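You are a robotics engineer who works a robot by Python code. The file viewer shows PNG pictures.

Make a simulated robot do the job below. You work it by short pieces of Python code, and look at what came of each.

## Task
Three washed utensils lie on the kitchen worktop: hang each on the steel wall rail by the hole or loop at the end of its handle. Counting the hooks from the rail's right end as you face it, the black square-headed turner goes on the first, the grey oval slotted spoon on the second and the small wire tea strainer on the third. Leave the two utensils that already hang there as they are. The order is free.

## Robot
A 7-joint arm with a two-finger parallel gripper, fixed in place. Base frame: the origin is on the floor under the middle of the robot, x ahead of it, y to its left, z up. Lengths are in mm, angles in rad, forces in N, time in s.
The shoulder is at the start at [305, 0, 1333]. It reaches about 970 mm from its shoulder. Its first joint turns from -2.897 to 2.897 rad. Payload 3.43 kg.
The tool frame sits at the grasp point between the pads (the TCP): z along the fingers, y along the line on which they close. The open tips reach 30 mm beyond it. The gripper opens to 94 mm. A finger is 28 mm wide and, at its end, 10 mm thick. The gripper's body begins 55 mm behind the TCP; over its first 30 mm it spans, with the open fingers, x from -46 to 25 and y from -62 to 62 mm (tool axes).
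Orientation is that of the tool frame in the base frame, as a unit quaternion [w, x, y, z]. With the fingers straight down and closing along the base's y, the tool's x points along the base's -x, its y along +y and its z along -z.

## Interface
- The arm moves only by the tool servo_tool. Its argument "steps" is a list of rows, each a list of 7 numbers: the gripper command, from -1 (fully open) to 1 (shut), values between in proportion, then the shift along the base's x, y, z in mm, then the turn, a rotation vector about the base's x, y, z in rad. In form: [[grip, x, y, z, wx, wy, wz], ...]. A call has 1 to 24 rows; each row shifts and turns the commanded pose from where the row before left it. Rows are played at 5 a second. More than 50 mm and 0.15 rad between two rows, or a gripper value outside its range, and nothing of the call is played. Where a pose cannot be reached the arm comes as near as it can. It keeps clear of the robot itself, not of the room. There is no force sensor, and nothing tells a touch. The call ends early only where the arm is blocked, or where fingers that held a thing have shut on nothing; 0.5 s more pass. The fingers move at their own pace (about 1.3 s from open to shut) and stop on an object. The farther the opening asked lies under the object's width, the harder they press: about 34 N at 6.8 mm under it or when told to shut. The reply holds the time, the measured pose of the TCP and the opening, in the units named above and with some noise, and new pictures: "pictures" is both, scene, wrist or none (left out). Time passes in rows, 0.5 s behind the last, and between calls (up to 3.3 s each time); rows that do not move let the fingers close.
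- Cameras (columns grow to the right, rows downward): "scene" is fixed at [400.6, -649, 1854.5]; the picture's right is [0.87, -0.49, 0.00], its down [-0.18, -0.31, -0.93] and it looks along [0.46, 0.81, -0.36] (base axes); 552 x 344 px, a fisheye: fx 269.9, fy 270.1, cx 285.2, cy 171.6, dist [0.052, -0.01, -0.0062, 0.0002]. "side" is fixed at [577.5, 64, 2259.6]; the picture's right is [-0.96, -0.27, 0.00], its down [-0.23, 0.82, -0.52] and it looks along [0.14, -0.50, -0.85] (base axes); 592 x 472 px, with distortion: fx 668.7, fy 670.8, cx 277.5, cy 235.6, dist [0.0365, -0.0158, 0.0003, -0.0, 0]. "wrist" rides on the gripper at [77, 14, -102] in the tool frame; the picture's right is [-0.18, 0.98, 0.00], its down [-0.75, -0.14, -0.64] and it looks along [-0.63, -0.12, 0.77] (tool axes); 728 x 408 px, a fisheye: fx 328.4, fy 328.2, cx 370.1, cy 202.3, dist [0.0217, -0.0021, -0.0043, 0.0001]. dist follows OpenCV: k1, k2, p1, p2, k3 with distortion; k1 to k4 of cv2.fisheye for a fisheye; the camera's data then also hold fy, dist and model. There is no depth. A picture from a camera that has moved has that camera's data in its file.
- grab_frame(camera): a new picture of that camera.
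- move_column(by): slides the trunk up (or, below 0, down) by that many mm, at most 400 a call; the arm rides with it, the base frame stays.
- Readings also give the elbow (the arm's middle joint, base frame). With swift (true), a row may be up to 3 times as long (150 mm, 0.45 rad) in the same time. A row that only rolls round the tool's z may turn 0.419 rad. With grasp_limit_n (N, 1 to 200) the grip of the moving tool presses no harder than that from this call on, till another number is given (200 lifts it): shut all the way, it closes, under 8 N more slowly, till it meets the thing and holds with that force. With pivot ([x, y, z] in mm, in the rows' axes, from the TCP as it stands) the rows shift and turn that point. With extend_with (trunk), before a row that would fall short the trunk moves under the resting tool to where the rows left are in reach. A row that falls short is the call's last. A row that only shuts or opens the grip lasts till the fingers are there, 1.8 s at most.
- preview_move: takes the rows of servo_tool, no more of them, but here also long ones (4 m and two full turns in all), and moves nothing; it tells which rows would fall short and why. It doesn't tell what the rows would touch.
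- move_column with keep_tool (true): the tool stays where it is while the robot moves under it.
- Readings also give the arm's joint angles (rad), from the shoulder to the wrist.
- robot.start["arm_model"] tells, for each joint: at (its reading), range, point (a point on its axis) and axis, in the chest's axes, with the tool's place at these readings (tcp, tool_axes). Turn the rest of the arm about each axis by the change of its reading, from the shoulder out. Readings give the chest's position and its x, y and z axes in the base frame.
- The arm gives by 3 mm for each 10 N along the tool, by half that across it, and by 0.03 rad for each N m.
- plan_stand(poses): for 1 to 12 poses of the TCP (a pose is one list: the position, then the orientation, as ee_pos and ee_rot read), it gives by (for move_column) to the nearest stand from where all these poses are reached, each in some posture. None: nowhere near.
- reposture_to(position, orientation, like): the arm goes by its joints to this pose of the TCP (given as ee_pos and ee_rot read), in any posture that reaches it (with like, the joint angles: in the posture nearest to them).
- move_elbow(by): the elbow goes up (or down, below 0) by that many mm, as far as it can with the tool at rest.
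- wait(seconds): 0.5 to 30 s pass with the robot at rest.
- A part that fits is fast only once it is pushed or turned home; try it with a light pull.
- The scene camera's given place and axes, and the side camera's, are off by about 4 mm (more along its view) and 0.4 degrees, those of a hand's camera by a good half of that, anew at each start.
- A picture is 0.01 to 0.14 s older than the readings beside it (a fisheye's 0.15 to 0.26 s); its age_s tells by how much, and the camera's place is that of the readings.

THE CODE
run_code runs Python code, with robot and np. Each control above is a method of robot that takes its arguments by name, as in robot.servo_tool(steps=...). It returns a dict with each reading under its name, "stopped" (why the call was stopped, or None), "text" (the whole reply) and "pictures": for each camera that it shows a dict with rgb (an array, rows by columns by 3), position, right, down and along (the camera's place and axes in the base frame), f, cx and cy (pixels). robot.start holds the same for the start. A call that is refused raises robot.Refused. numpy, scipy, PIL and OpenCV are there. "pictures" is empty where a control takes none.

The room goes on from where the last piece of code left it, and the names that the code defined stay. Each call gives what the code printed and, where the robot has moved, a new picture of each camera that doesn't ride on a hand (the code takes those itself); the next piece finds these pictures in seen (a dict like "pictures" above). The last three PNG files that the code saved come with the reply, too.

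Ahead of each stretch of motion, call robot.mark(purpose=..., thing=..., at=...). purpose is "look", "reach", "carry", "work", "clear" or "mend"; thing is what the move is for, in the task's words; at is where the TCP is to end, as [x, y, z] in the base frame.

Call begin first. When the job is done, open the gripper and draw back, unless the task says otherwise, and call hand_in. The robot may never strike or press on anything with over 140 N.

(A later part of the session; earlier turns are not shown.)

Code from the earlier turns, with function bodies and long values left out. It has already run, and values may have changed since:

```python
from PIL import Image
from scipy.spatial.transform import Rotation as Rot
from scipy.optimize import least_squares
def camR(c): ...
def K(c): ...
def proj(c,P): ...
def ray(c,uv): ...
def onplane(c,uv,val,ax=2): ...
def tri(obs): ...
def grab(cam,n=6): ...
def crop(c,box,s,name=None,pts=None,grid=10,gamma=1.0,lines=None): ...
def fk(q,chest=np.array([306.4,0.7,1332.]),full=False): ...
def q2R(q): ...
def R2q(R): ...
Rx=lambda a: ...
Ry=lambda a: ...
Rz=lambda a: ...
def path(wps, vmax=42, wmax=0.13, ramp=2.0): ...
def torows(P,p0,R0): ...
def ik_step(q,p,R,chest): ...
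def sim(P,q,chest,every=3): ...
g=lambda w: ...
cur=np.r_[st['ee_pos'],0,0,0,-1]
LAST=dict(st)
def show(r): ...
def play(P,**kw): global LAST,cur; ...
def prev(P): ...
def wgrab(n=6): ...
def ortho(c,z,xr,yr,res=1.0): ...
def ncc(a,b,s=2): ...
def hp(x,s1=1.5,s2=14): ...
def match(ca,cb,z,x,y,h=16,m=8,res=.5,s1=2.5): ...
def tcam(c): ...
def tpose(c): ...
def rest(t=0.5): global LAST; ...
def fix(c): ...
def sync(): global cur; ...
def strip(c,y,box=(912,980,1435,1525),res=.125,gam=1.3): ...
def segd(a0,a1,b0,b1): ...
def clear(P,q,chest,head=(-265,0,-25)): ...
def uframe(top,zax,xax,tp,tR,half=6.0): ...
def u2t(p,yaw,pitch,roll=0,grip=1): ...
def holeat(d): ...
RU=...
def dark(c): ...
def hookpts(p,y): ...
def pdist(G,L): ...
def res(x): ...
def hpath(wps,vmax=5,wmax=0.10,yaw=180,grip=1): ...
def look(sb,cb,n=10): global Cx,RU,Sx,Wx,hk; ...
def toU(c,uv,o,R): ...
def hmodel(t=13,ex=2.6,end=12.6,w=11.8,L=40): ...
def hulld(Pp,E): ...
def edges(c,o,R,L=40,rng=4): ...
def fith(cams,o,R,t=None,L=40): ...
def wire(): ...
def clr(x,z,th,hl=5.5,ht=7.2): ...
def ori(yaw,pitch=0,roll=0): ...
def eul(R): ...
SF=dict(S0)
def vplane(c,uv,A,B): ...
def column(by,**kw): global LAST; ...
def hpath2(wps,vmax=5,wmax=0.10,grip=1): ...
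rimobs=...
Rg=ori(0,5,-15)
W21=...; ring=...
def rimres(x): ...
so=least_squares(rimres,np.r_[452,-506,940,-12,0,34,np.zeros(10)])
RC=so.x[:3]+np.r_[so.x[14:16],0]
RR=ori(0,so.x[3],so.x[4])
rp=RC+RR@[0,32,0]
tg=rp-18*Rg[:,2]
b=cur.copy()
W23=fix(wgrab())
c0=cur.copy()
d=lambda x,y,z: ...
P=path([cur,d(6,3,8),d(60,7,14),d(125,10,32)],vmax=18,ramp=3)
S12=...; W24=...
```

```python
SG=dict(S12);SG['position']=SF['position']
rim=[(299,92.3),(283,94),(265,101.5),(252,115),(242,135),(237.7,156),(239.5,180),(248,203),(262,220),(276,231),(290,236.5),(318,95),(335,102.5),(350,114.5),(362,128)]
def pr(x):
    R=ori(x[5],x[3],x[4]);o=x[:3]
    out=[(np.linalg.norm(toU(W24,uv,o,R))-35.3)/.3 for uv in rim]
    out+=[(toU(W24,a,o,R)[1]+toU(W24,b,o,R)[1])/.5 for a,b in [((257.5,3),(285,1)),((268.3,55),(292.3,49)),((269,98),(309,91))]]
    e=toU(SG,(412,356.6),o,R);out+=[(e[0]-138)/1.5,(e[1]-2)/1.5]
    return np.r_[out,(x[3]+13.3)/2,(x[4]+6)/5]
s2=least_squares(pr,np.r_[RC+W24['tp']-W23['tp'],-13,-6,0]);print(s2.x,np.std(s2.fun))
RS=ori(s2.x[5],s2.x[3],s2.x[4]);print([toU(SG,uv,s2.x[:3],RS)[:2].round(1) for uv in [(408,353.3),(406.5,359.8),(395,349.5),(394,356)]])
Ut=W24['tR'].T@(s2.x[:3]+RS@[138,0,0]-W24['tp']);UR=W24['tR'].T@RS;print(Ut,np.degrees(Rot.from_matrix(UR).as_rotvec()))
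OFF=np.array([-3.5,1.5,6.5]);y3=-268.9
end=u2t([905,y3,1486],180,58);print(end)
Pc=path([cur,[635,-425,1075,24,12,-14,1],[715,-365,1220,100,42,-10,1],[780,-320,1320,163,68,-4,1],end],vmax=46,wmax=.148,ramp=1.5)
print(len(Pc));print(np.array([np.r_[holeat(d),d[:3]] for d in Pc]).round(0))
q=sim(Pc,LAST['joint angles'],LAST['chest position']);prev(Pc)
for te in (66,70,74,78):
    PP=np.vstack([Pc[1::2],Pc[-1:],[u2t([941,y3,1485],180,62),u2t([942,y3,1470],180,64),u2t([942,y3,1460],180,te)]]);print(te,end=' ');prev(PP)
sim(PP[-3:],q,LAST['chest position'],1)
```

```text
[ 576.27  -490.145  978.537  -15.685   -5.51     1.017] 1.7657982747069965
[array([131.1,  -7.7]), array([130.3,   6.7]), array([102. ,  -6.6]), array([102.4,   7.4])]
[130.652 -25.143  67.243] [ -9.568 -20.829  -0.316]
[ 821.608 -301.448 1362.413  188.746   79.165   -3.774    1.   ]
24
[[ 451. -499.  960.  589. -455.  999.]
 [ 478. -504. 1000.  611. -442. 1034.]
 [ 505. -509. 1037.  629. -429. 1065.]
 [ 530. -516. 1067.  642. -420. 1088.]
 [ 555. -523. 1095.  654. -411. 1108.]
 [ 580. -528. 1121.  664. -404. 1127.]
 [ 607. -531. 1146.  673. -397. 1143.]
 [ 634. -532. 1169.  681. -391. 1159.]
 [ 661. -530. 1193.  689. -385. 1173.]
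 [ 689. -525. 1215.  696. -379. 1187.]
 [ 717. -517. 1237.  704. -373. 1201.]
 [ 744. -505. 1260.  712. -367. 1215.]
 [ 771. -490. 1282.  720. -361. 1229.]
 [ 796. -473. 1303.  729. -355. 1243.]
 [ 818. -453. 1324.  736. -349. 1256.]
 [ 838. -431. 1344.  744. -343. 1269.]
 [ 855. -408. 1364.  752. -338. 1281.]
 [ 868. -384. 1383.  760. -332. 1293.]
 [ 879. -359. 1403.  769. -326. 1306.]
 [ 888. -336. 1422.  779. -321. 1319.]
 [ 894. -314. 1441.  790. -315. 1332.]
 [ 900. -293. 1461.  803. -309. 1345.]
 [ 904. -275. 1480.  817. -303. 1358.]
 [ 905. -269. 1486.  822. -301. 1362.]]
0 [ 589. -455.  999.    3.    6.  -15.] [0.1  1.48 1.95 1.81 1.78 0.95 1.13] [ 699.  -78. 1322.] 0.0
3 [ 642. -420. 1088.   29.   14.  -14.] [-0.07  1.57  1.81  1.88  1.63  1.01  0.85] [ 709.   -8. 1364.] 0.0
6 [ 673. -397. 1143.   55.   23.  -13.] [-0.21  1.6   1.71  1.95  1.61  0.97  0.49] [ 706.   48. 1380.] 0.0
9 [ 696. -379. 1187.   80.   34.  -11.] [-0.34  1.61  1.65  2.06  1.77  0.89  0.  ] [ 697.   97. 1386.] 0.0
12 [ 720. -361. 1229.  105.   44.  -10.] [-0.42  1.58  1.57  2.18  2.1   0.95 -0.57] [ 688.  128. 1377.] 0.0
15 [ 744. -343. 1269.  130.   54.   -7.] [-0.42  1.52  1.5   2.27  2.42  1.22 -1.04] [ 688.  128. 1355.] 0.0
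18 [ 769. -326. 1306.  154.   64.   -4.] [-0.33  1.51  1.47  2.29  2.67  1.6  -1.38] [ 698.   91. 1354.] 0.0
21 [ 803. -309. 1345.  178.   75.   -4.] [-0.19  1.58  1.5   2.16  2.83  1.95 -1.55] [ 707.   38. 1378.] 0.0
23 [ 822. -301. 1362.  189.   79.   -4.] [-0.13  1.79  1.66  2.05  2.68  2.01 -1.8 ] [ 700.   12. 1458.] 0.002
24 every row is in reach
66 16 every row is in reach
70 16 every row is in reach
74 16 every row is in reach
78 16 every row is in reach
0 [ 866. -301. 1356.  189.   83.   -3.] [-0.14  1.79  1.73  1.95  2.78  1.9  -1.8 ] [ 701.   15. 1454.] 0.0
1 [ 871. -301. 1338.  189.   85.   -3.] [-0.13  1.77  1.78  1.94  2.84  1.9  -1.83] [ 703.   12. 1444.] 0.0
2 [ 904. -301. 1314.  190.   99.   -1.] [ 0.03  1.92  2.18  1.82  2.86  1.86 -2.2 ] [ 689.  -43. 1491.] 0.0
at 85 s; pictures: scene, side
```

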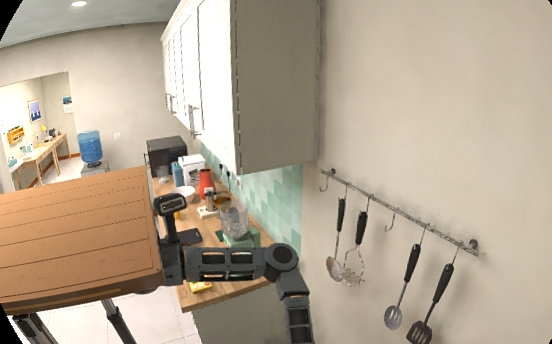

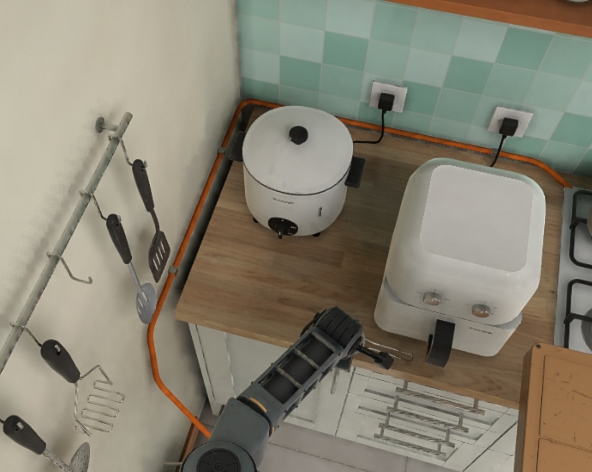

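```python
Pc=path([cur,[648,-450,1075,24,12,-14,1],[738,-440,1215,100,38,-10,1],[780,-360,1320,163,66,-4,1],end],vmax=46,wmax=.149,ramp=1.5)
print(len(Pc));print(np.array([holeat(d) for d in Pc[::2]]).round(0))
q=sim(Pc,LAST['joint angles'],LAST['chest position'])
a=np.linspace(-np.pi/2,np.pi/2,9)
LOOP=np.array([[-104,-10,0],[-85,-6.2,0],[-40,-6.9,0]]+[[-7.2+7.2*np.cos(t),7.2*np.sin(t),0] for t in a]+[[-40,6.9,0],[-85,6.2,0],[-104,10,0]])
def look2(sb=(55,235,155,335),cb=(345,200,410,285)):
    global Sx,Cx,Wx,RU,hk
    Sx=grab('side',12);Cx=grab('scene',12);Wx=fix(wgrab(3))
    RU=Wx['tR']@UR;hk=Wx['tp']+Wx['tR']@Ut;h=holeat(cur);print('kin',hk,'expected',h,eul(RU))
    crop(Sx,sb,12,'a.png',pts=proj(Sx,h+LOOP@RU.T),gamma=1.3);crop(Cx,cb,14,'b.png',pts=proj(Cx,h+LOOP@RU.T),gamma=1.3)
if prev(Pc):
    r=play(Pc);rest(.5);look2()
    Image.fromarray(np.hstack([np.array(crop(c,(220,0,420,250),3,gamma=.7)) for c in (W24,Wx)])).save('c.png')
```

```text
24
[[ 453. -502.  960.]
 [ 517. -531. 1038.]
 [ 572. -559. 1093.]
 [ 630. -580. 1140.]
 [ 688. -590. 1183.]
 [ 746. -587. 1226.]
 [ 798. -568. 1270.]
 [ 840. -527. 1314.]
 [ 869. -471. 1357.]
 [ 886. -407. 1399.]
 [ 896. -343. 1440.]
 [ 904. -279. 1480.]]
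0 [ 591. -459.  999.    3.    6.  -15.] [0.11 1.48 1.94 1.79 1.77 0.95 1.14] [ 698.  -81. 1321.] 0.0
3 [ 657. -449. 1088.   29.   14.  -14.] [-0.01  1.56  1.8   1.77  1.59  1.02  0.9 ] [ 708.  -35. 1361.] 0.0
6 [ 694. -446. 1142.   55.   22.  -13.] [-0.09  1.6   1.72  1.79  1.57  0.98  0.52] [ 709.   -4. 1380.] 0.0
9 [ 721. -443. 1184.   81.   31.  -11.] [-0.15  1.64  1.67  1.85  1.72  0.91  0.02] [ 708.   23. 1397.] 0.0
12 [ 743. -437. 1226.  106.   41.   -9.] [-0.2   1.66  1.63  1.95  2.03  0.94 -0.6 ] [ 706.   41. 1408.] 0.0
15 [ 758. -412. 1267.  131.   51.   -7.] [-0.23  1.64  1.56  2.08  2.35  1.19 -1.13] [ 705.   52. 1402.] 0.0
18 [ 773. -374. 1307.  155.   62.   -4.] [-0.2   1.65  1.54  2.16  2.57  1.55 -1.5 ] [ 706.   42. 1407.] 0.0
21 [ 802. -327. 1345.  178.   74.   -4.] [-0.14  1.71  1.58  2.11  2.7   1.91 -1.7 ] [ 705.   19. 1428.] 0.0
23 [ 822. -301. 1362.  189.   79.   -4.] [-0.13  1.79  1.66  2.05  2.68  2.01 -1.8 ] [ 700.   12. 1459.] 0.001
24 every row is in reach
t 91.0 pos [818.5, -298.7, 1366.4] eul [188.4  79.1  -3.7] w 6.8 q [-0.113, 1.951, 1.756, 2.07, 2.532, 1.934, -1.948] elbow [683.2, 5.5, 1514.7] chest [308.0, 0.2, 1369.6] stopped None
err [-3.1  2.7  4. ] [-0.04  0.04 -0.3 ]
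t 91.5 pos [818.5, -298.7, 1366.3] eul [188.4  79.1  -3.7] w 6.8 q [-0.113, 1.951, 1.756, 2.07, 2.532, 1.934, -1.948] elbow [683.2, 5.5, 1514.7] chest [308.0, 0.2, 1369.6] stopped None
kin [ 905.076 -270.383 1482.698] expected [ 905.  -268.9 1486. ] [179.703  57.962   0.093]
at 92 s; pictures: scene, side, a.png, b.png, c.png
```

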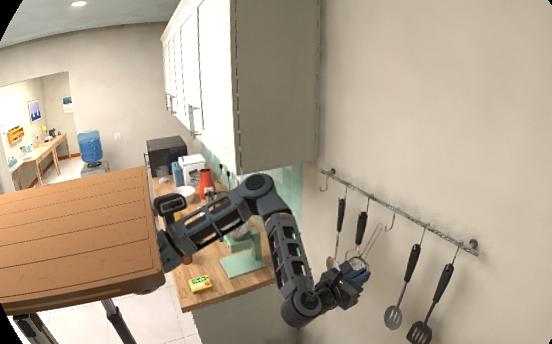

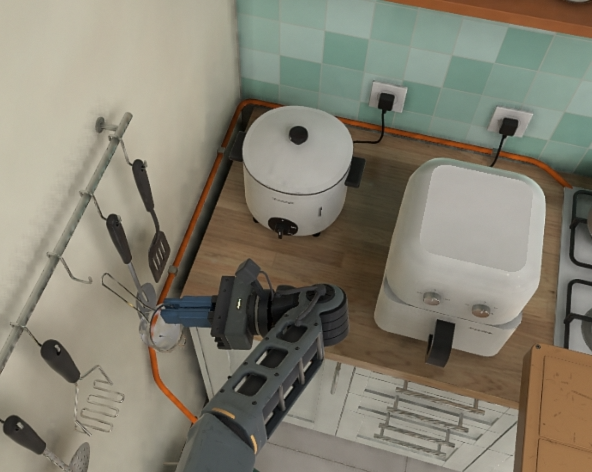

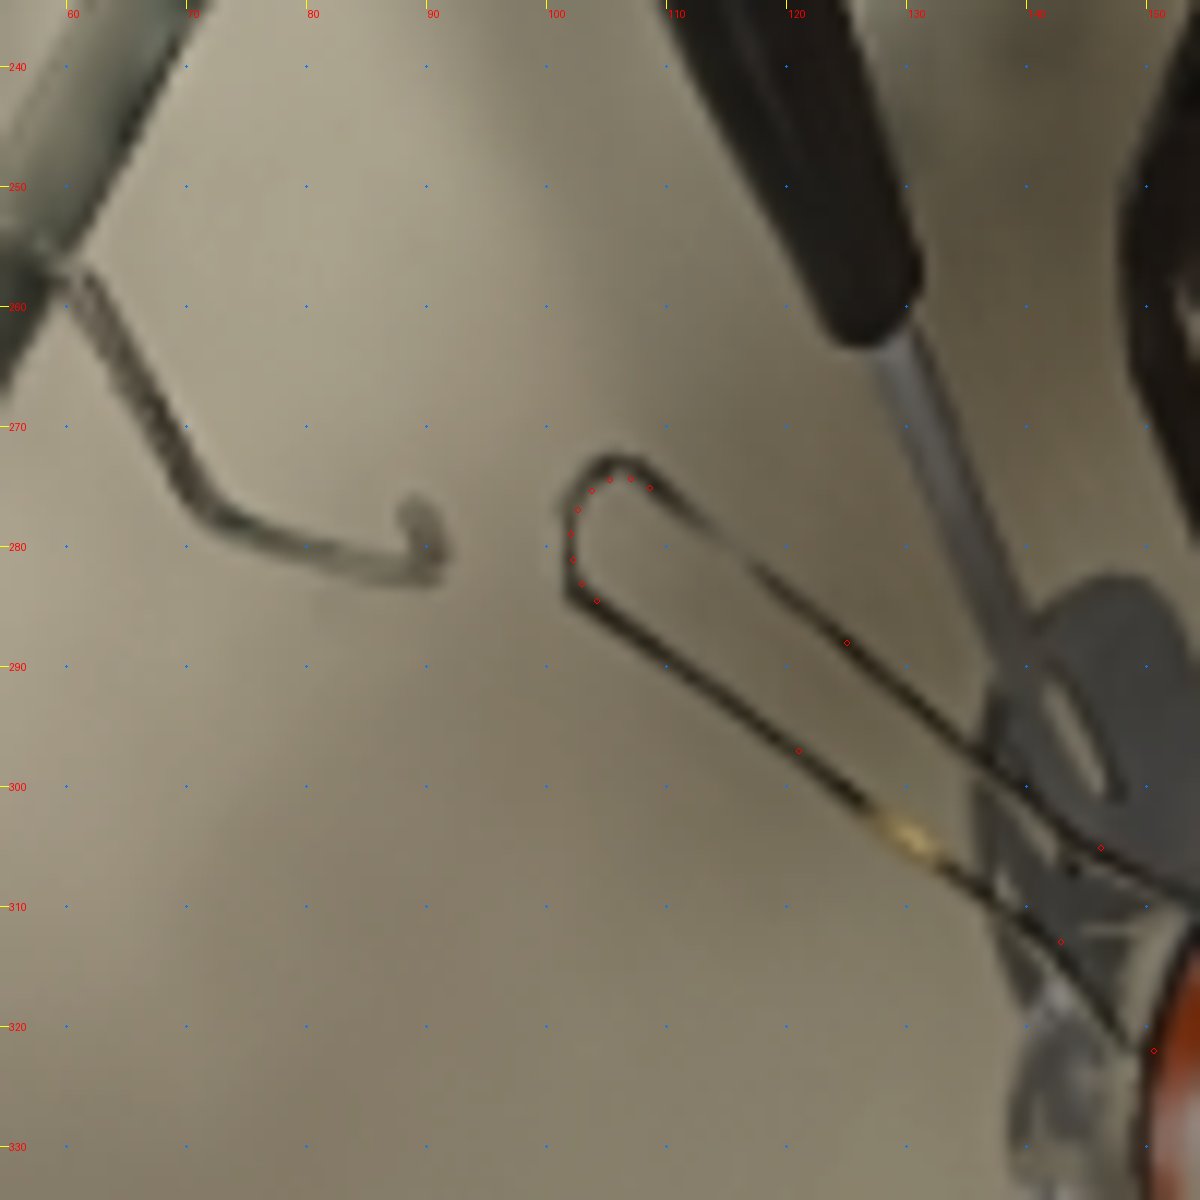

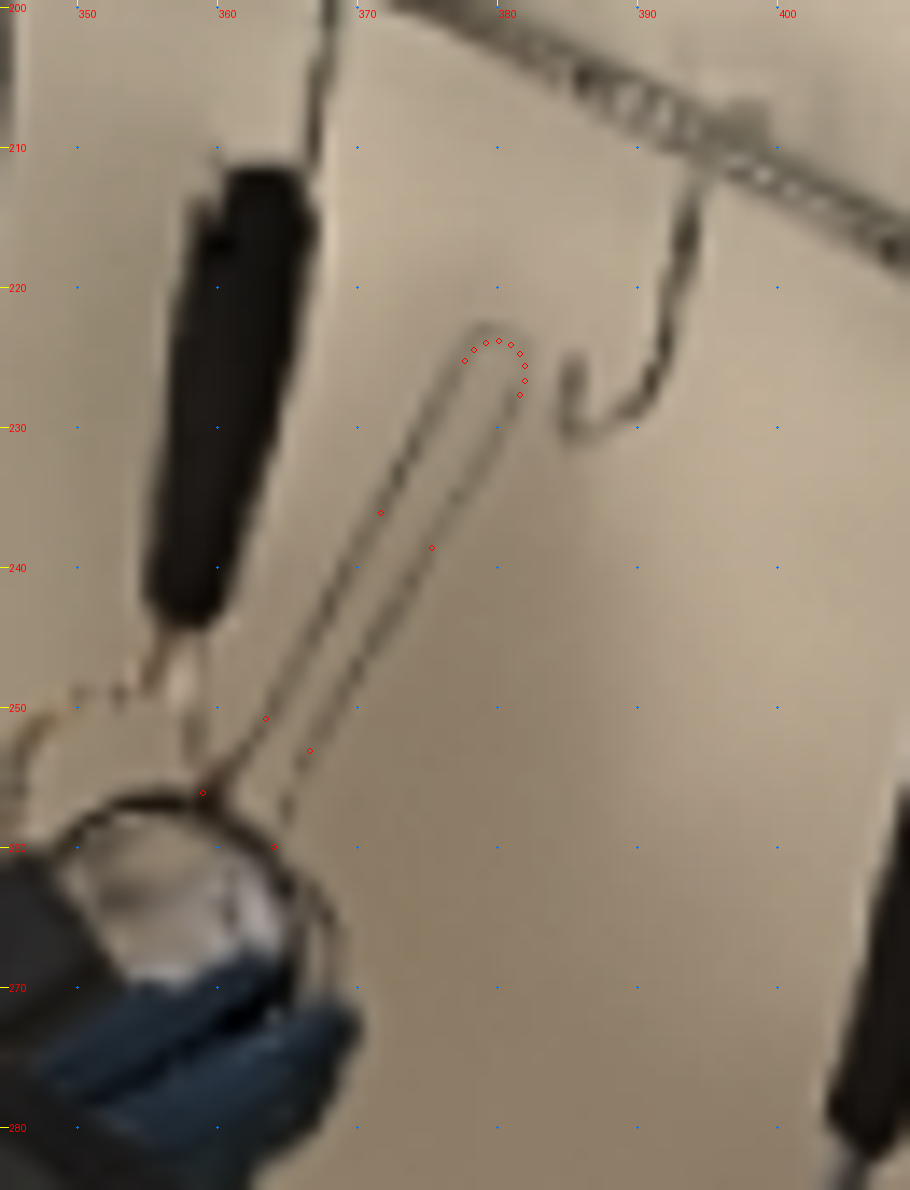

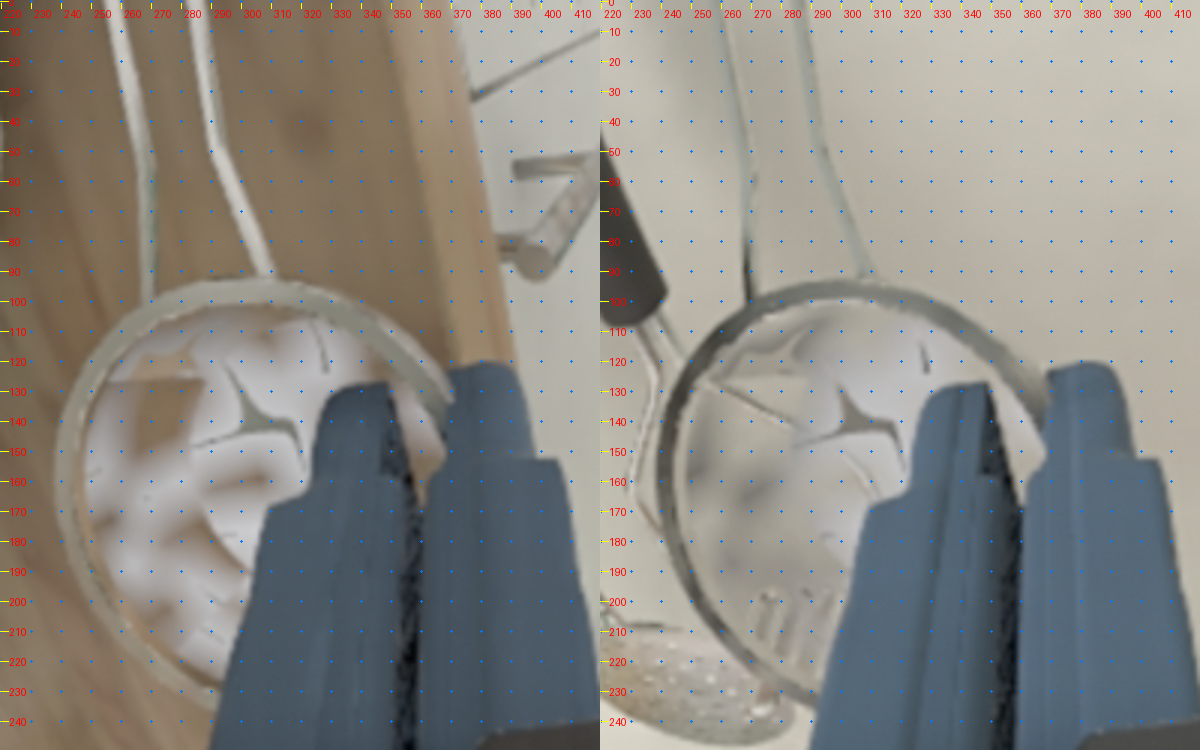

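```python
T3=tri([(Sx,(101.9,277.8)),(Cx,(380.8,223.5))]);print(T3)
OFF=OFF+0.8*(T3[0]-holeat(cur));print(OFF)
P=hpath2([np.r_[holeat(cur),58,180],[926,y3,1486,59,180],[939,y3,1481,62,180],[941.5,y3,1468,67,180]],vmax=6,wmax=.05)
if prev(P):
    r=play(np.vstack([P,P[-1:]]));look2((50,240,130,320),(355,200,415,270))
```

```text
(array([ 905.419, -267.357, 1486.825]), [0.3, 0.3])
[-3.165  2.735  7.16 ]
11 every row is in reach
t 94.1 pos [876.7, -300.8, 1338.4] eul [189.5  88.8  -2. ] w 6.3 q [-0.059, 1.946, 1.974, 1.93, 2.719, 1.848, -2.056] elbow [689.0, -12.9, 1506.7] chest [307.5, -0.2, 1369.9] stopped None
err [-0.5  1.9  6.8] [-0.27 -0.77  0.22]
kin [ 942.374 -268.328 1467.759] expected [ 941.5 -268.9 1468. ] [180.209  67.662   0.365]
at 94 s; pictures: scene, side, a.png, b.png
```

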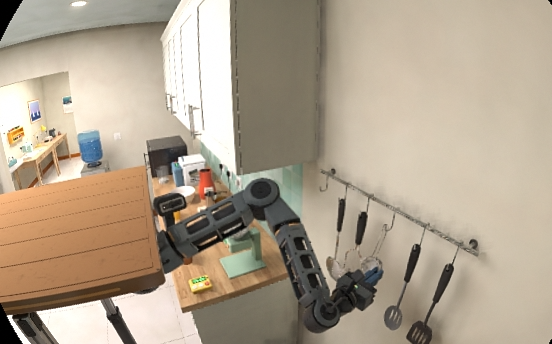

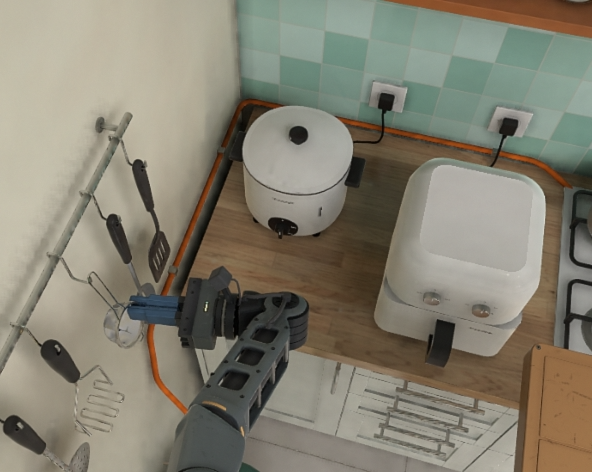

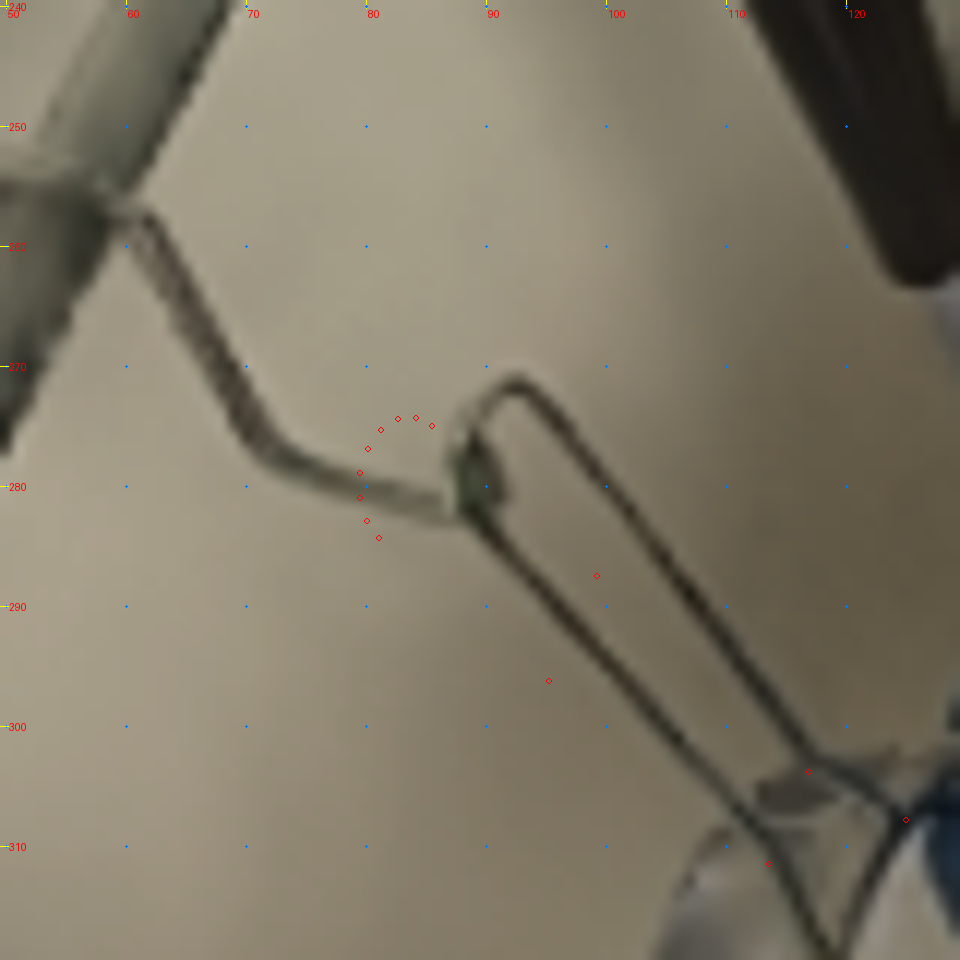

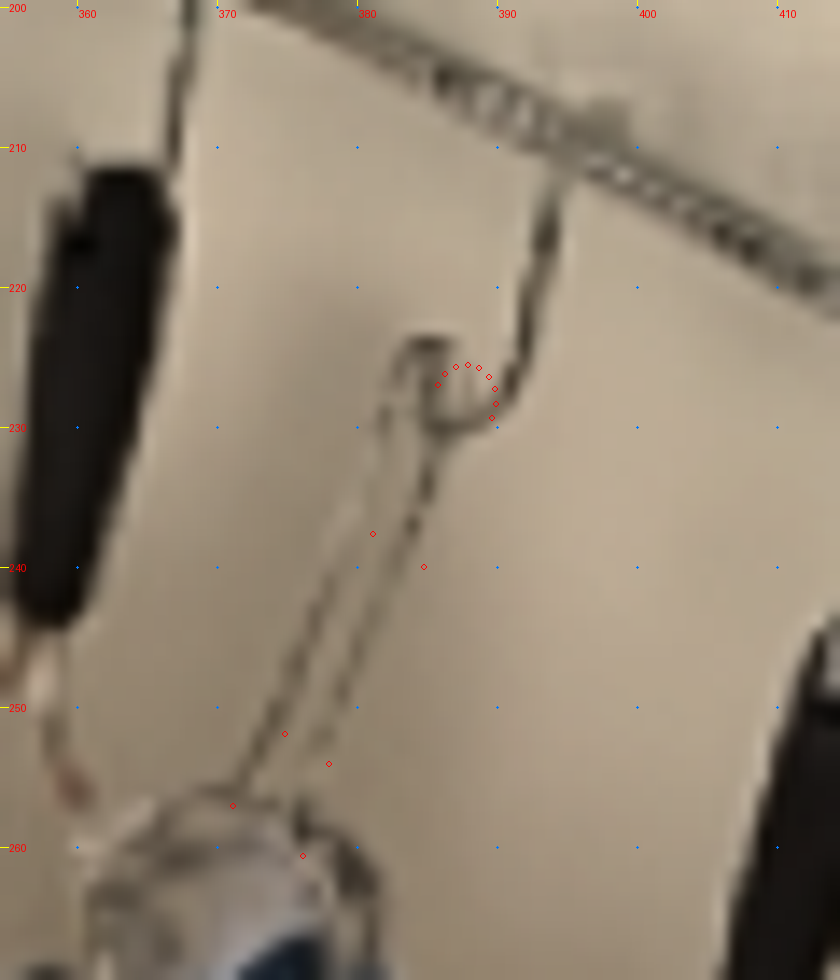

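```python
S13,C13,W25=Sx,Cx,Wx
crop(Sx,(70,260,115,305),22,'a.png',gamma=1.2,grid=5);crop(Cx,(372,215,400,245),30,'b.png',gamma=1.4,grid=5)
Image.fromarray(np.hstack([np.array(crop(c,(220,0,420,250),4,gamma=.9)) for c in (W24,Wx)])).save('c.png')
sp=[(92.5,271.5),(89.7,274),(96,274.7),(100,280),(107,289),(113,296.5),(117.5,302.7),(125,308),(88.5,282),(95,289.2),(101,295.7),(107,302),(113.5,309.3),(119,319.5)]
cp=[(385,223.9),(383,225.7),(381.8,230),(376,246),(374,251),(372,255.5),(385.3,233),(384,237),(381.5,243),(379,249),(377.5,253)]
def lr(x,sp,cp,R0):
    R=R0@Rot.from_rotvec(x[3:6]).as_matrix();L=x[:3]+(LOOP*[1.015,x[6],1])@R.T
    return np.r_[pdist(np.array(sp),proj(Sx,L))/.3,pdist(np.array(cp),proj(Cx,L))/.3,x[3]/.1]
s3=least_squares(lr,np.r_[926,-269,1475,0,.14,0,1],args=(sp,cp,RU));print(s3.x[:3],np.degrees(s3.x[3:6]),s3.x[6],np.std(s3.fun))
```

```text
[ 926.7   -270.74  1478.782] [-2.999  8.413  1.831] 1.0062879606831665 0.671779068976448
at 94 s; pictures: a.png, b.png, c.png
```

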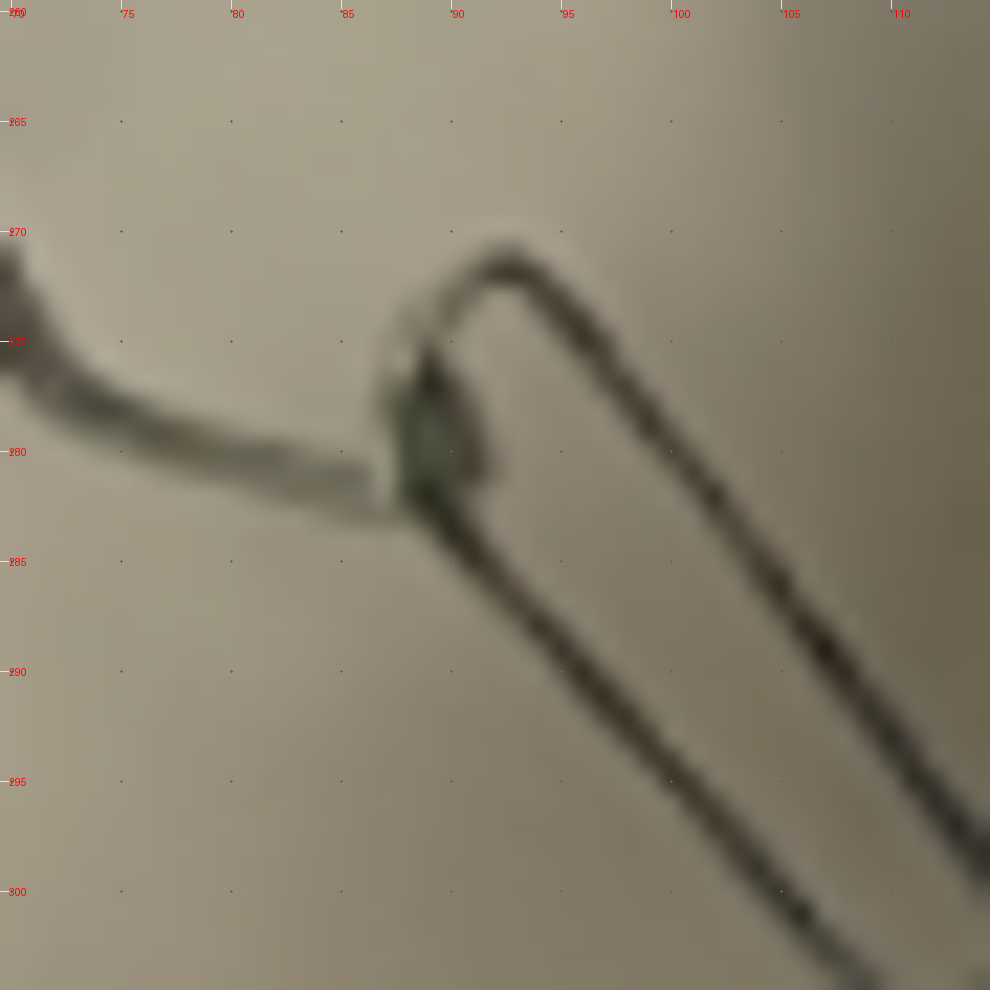

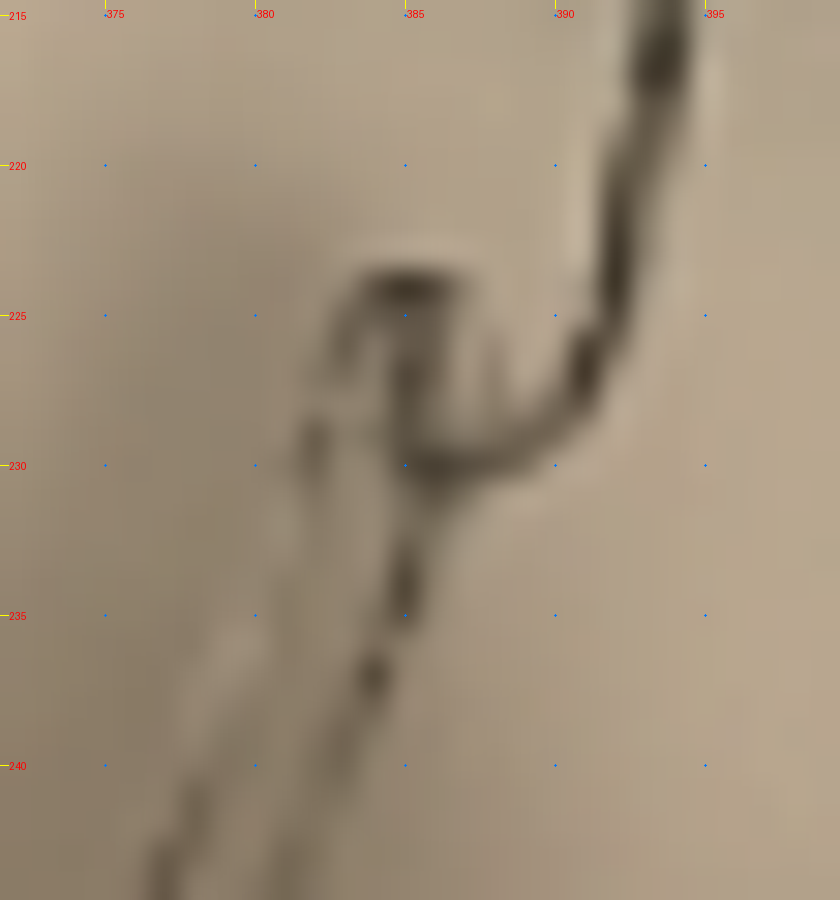

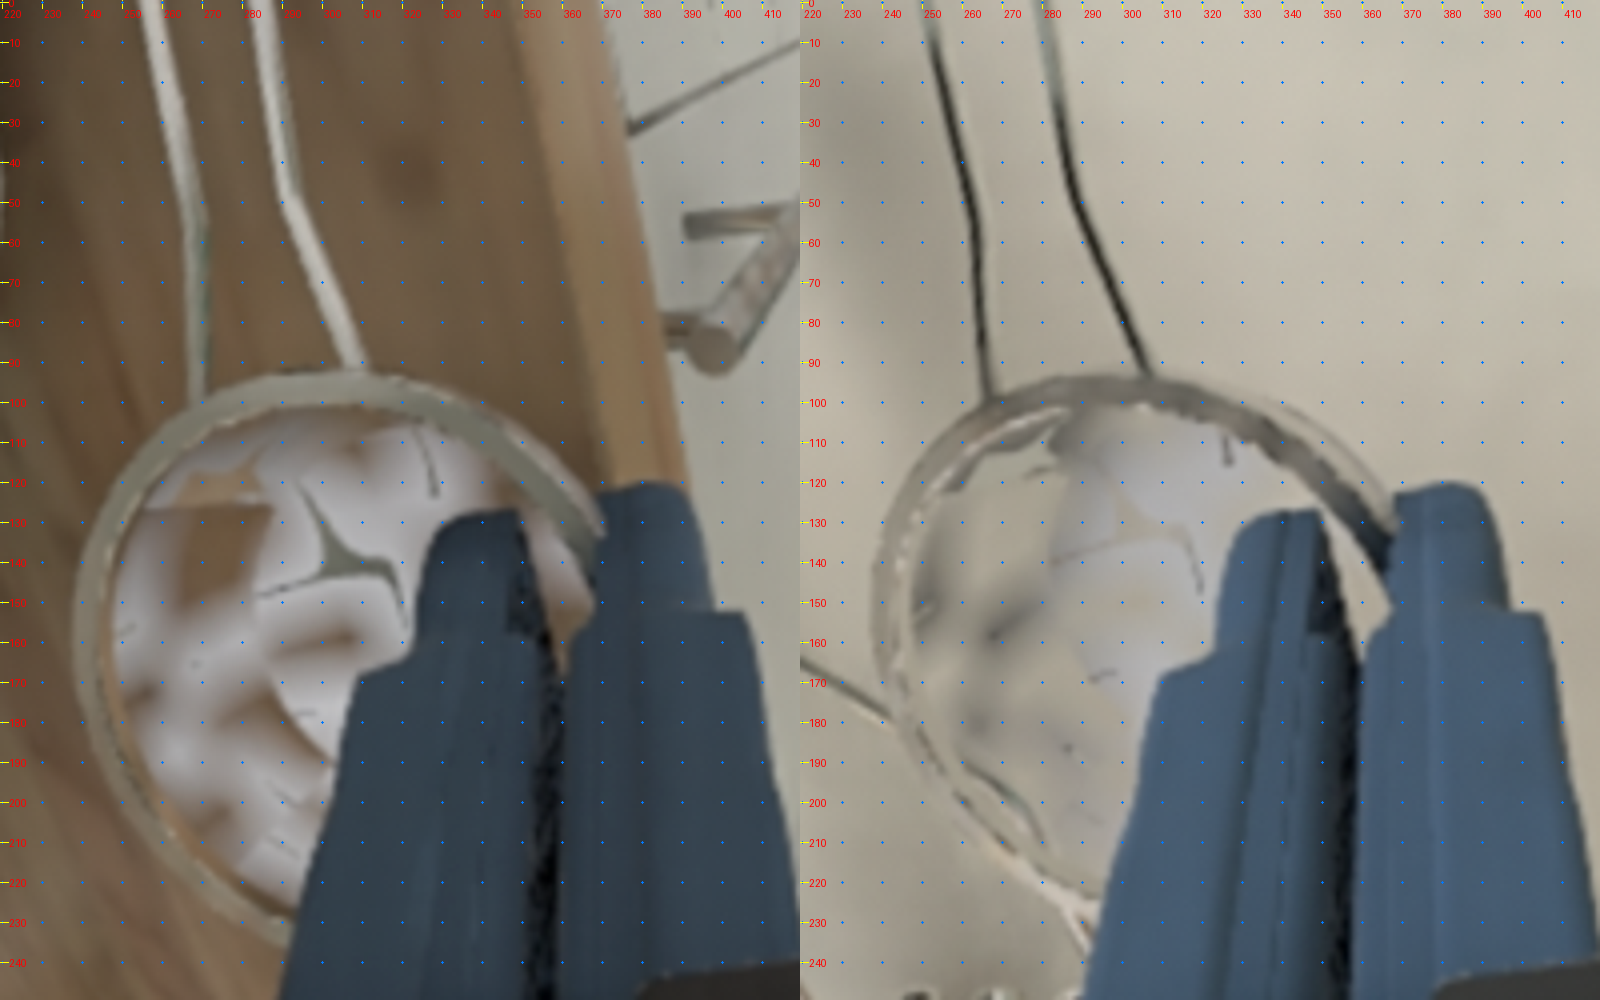

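```python
CO=np.array([0,2.0,3.0])
UR=UR@Rot.from_rotvec([0,s3.x[4],s3.x[5]]).as_matrix();RU=Wx['tR']@UR
Ut=Wx['tR'].T@(s3.x[:3]-6.5*RU[:,0]-CO-Wx['tp'])
LOOP0=LOOP.copy();LOOP=LOOP0*[1.015,1,1]+[6.5,0,0]
OFF=np.array([-3.2,1.8,6.2]);print(Ut,holeat(cur),eul(ori(*cur[3:6])@UR))
e=eul(ori(*cur[3:6])@UR)
Q=path([np.r_[holeat(cur),e,1],[921,y3-.5,1476,180,66,0,1],[922,y3,1482,180,50,0,1],[926,y3,1484,180,33,0,1]],vmax=5,wmax=.09)
P=np.array([u2t(q[:3],*q[3:]) for q in Q]);print(cur,P[0])
if prev(P):
    robot.mark(purpose='mend',thing='small wire tea strainer',at=[float(v) for v in P[-1,:3].round()])
    r=play(np.vstack([P,P[-1:]]));look2((65,250,145,320),(350,205,410,265))
```

```text
[131.998 -23.84   49.504] [ 924.232 -274.034 1468.928] [179.41   75.404  -1.732]
[ 877.159 -302.683 1331.601  189.224   88.068   -2.366    1.   ] [ 874.553 -302.679 1333.42   189.295   87.085   -2.285    1.   ]
11 every row is in reach
t 96.7 pos [800.4, -301.5, 1418.4] eul [186.8  45.6  -7.2] w 6.2 q [-0.168, 2.009, 1.442, 1.848, 1.887, 1.84, -1.667] elbow [670.5, 23.4, 1545.8] chest [308.0, -0.7, 1370.8] stopped None
err [-4.1  0.5  3.1] [ 0.14  0.12 -0.03]
kin [ 925.354 -269.763 1479.217] expected [ 926.  -268.9 1484. ] [180.094  32.864  -0.216]
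at 97 s; pictures: scene, side, a.png, b.png
```

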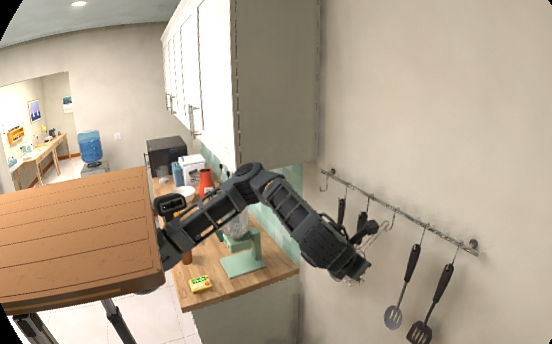

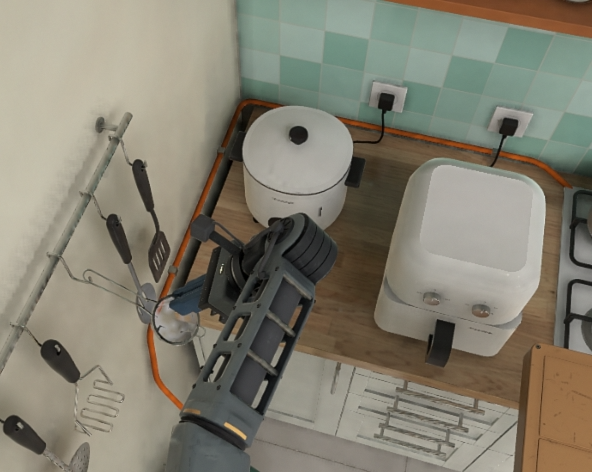

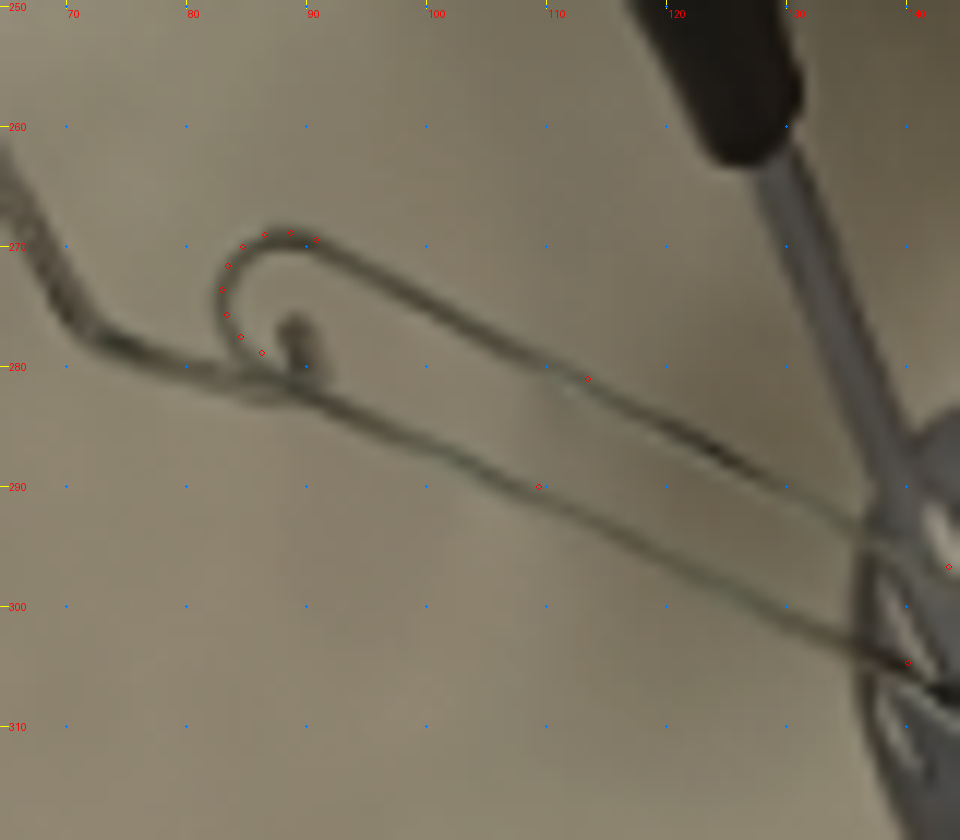

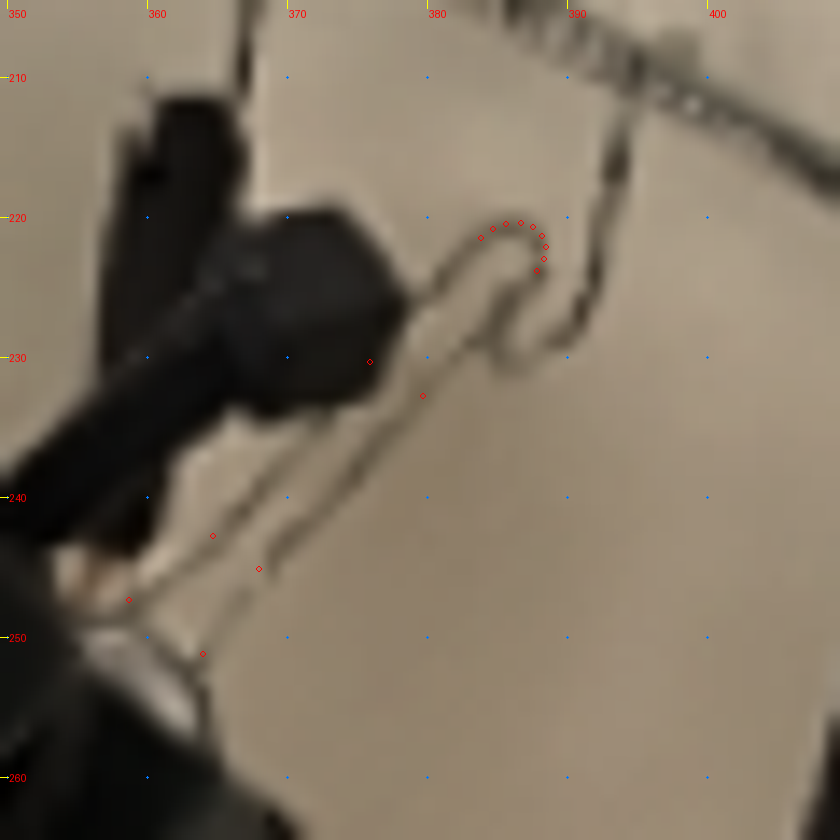

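```python
sp=[(88,269.2),(84.5,270.5),(82.7,274.5),(84.3,279),(92,270.3),(100,274.4),(107,278),(124,286.7),(92,283.2),(98,285.8),(107,289.7),(118,294.7),(130,300.5)]
cp=[(385.5,220.9),(387.5,221.6),(388,224),(383.3,222.2),(381,224.5),(371,236.2),(367,240.7),(383.2,229),(378,235),(374.6,238.8),(369.5,244)]
def lr(x,sp,cp,R0):
    R=R0@Rot.from_rotvec(x[3:6]).as_matrix();L=x[:3]+(LOOP*[1,x[6],1])@R.T
    return np.r_[pdist(np.array(sp),proj(Sx,L))/.3,pdist(np.array(cp),proj(Cx,L))/.3,x[3]/.1]
s3=least_squares(lr,np.r_[holeat(cur),0,0,0,1],args=(sp,cp,RU));print(s3.x[:3],np.degrees(s3.x[3:6]),s3.x[6],np.std(s3.fun))
OFF=OFF+0.8*(s3.x[:3]-holeat(cur));Wref=Wx
P=hpath2([np.r_[holeat(cur),33,180],[926.7,y3,1478,33,180],[926.9,y3,1472,33,180],[927.2,y3,1465.5,35,180]],vmax=3.5,wmax=.05)
if prev(P):
    robot.mark(purpose='carry',thing='small wire tea strainer',at=[905,-302,1320])
    r=play(np.vstack([P,P[-1:]]));look2((65,250,145,320),(350,205,410,265))
    Image.fromarray(np.hstack([np.array(crop(c,(220,0,420,250),3,gamma=.9)) for c in (Wref,Wx)])).save('c.png')
```

```text
[ 926.579 -268.387 1482.622] [-2.221 -0.346 -0.654] 1.0698919186748468 0.3562108240750676
7 every row is in reach
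t 98.5 pos [803.9, -300.2, 1397.7] eul [187.   47.4  -6.7] w 6.2 q [-0.171, 1.986, 1.478, 1.885, 1.939, 1.819, -1.71] elbow [672.9, 21.8, 1538.3] chest [308.0, -0.7, 1370.8] stopped None
err [-3.5  2.2  4.1] [-0.16  0.35 -0.06]
kin [ 926.691 -269.242 1461.886] expected [ 927.2 -268.9 1465.5] [179.922  34.549   0.223]
at 99 s; pictures: scene, side, a.png, b.png, c.png
```

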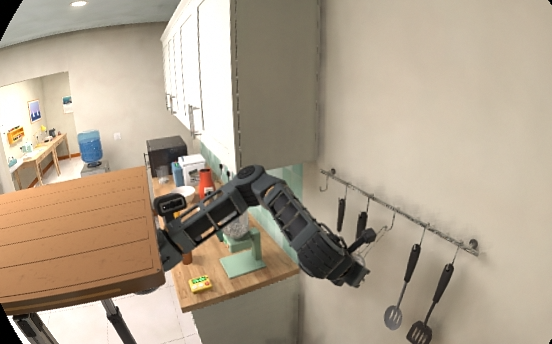

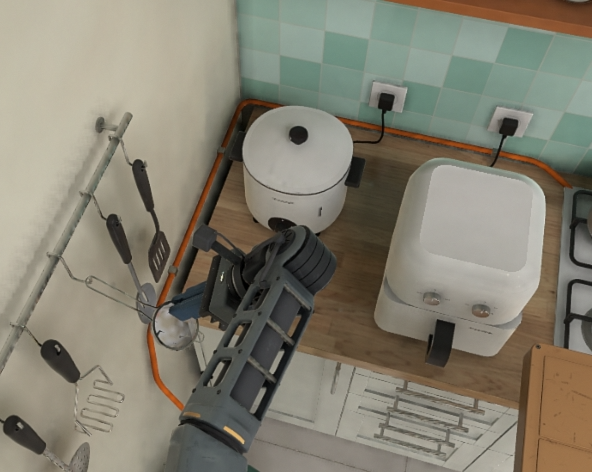

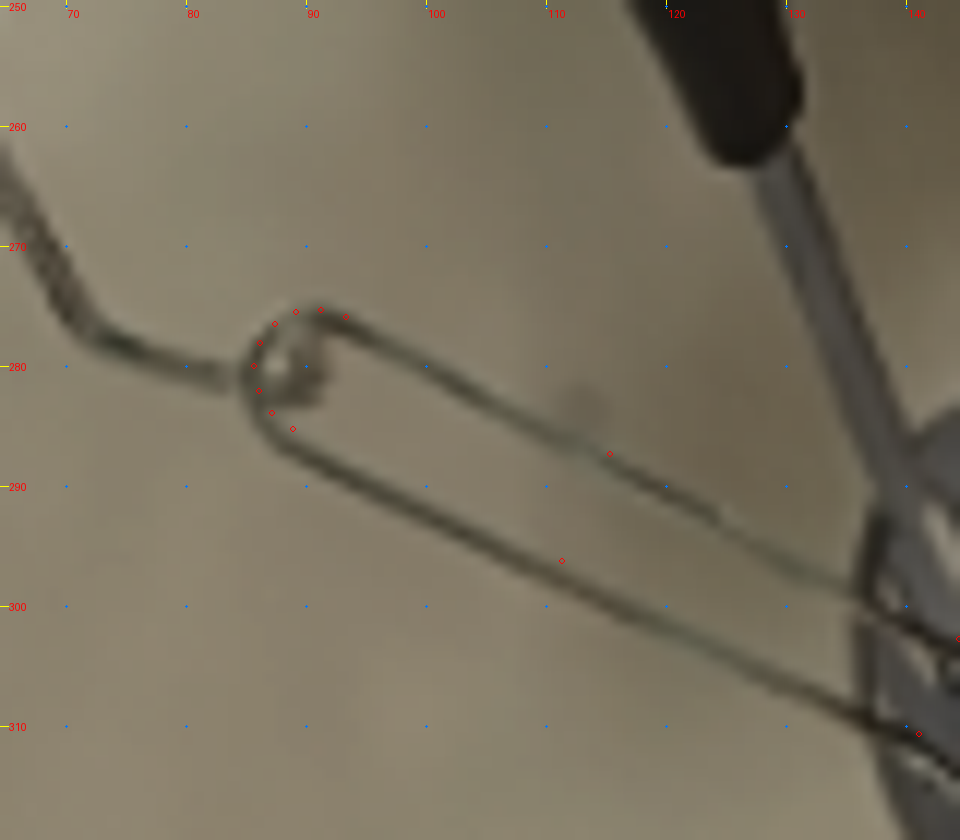

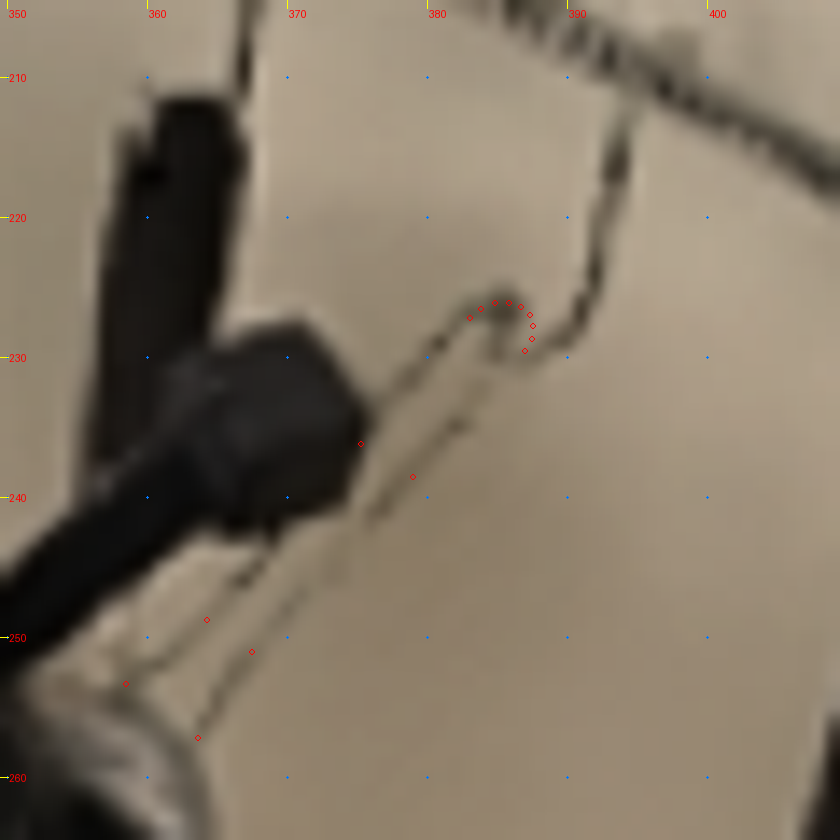

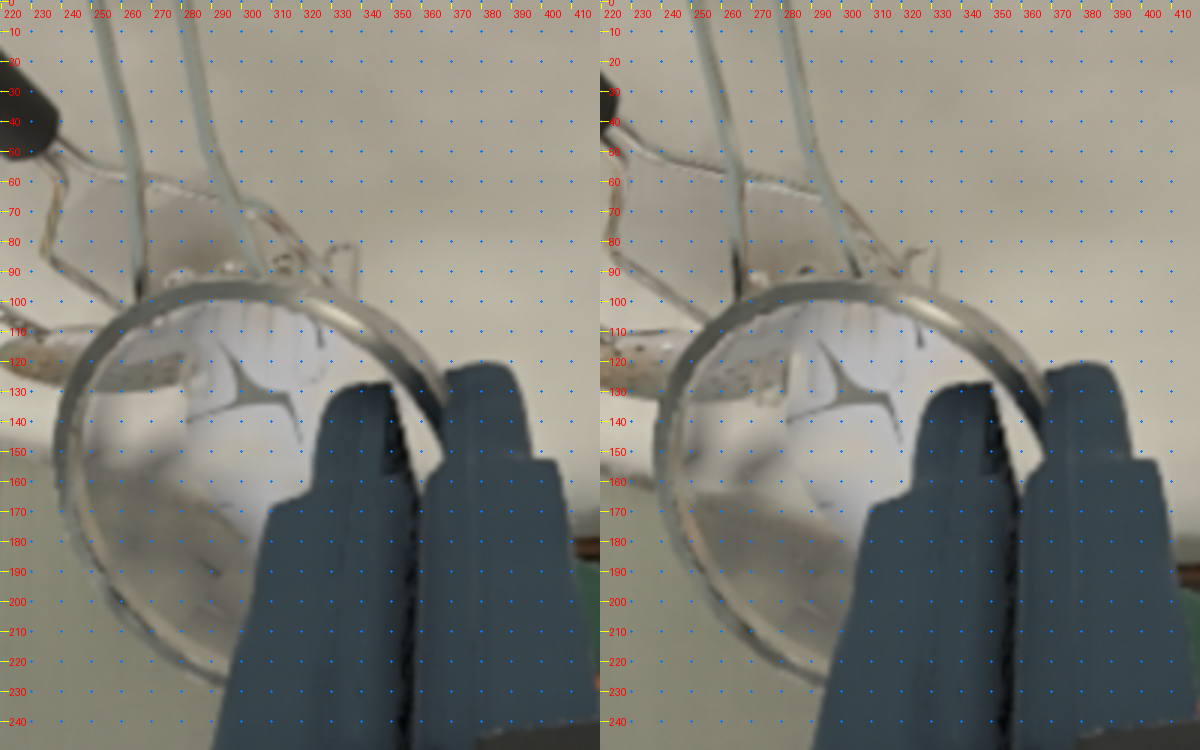

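```python
OFF=OFF+np.array([.3,.7,0])
P=hpath2([np.r_[holeat(cur),35,180],[928.2,y3,1460.2,44,180],[931,y3,1457,54,180],[935.4,y3,1455.5,66,180],[941,y3,1454.3,80,180]],vmax=3.5,wmax=.08)
if prev(P):
    r=play(np.vstack([P,P[-1:]]));look2((55,250,135,330),(360,205,420,275))
    Image.fromarray(np.hstack([np.array(crop(c,(220,0,420,250),3,gamma=.9)) for c in (Wref,Wx)])).save('c.png')
```

```text
12 every row is in reach
t 101.2 pos [899.0, -301.5, 1318.1] eul [189.9  92.4  -0.1] w 6.2 q [-0.033, 1.897, 2.042, 1.855, 2.813, 1.84, -2.105] elbow [693.4, -23.5, 1485.4] chest [308.1, -0.8, 1370.8] stopped None
err [-5.   1.6  2.7] [ 0.25 -0.02  0.07]
kin [ 939.107 -273.284 1449.644] expected [ 941.  -268.9 1454.3] [180.12   79.685  -0.24 ]
at 101 s; pictures: scene, side, a.png, b.png, c.png
```

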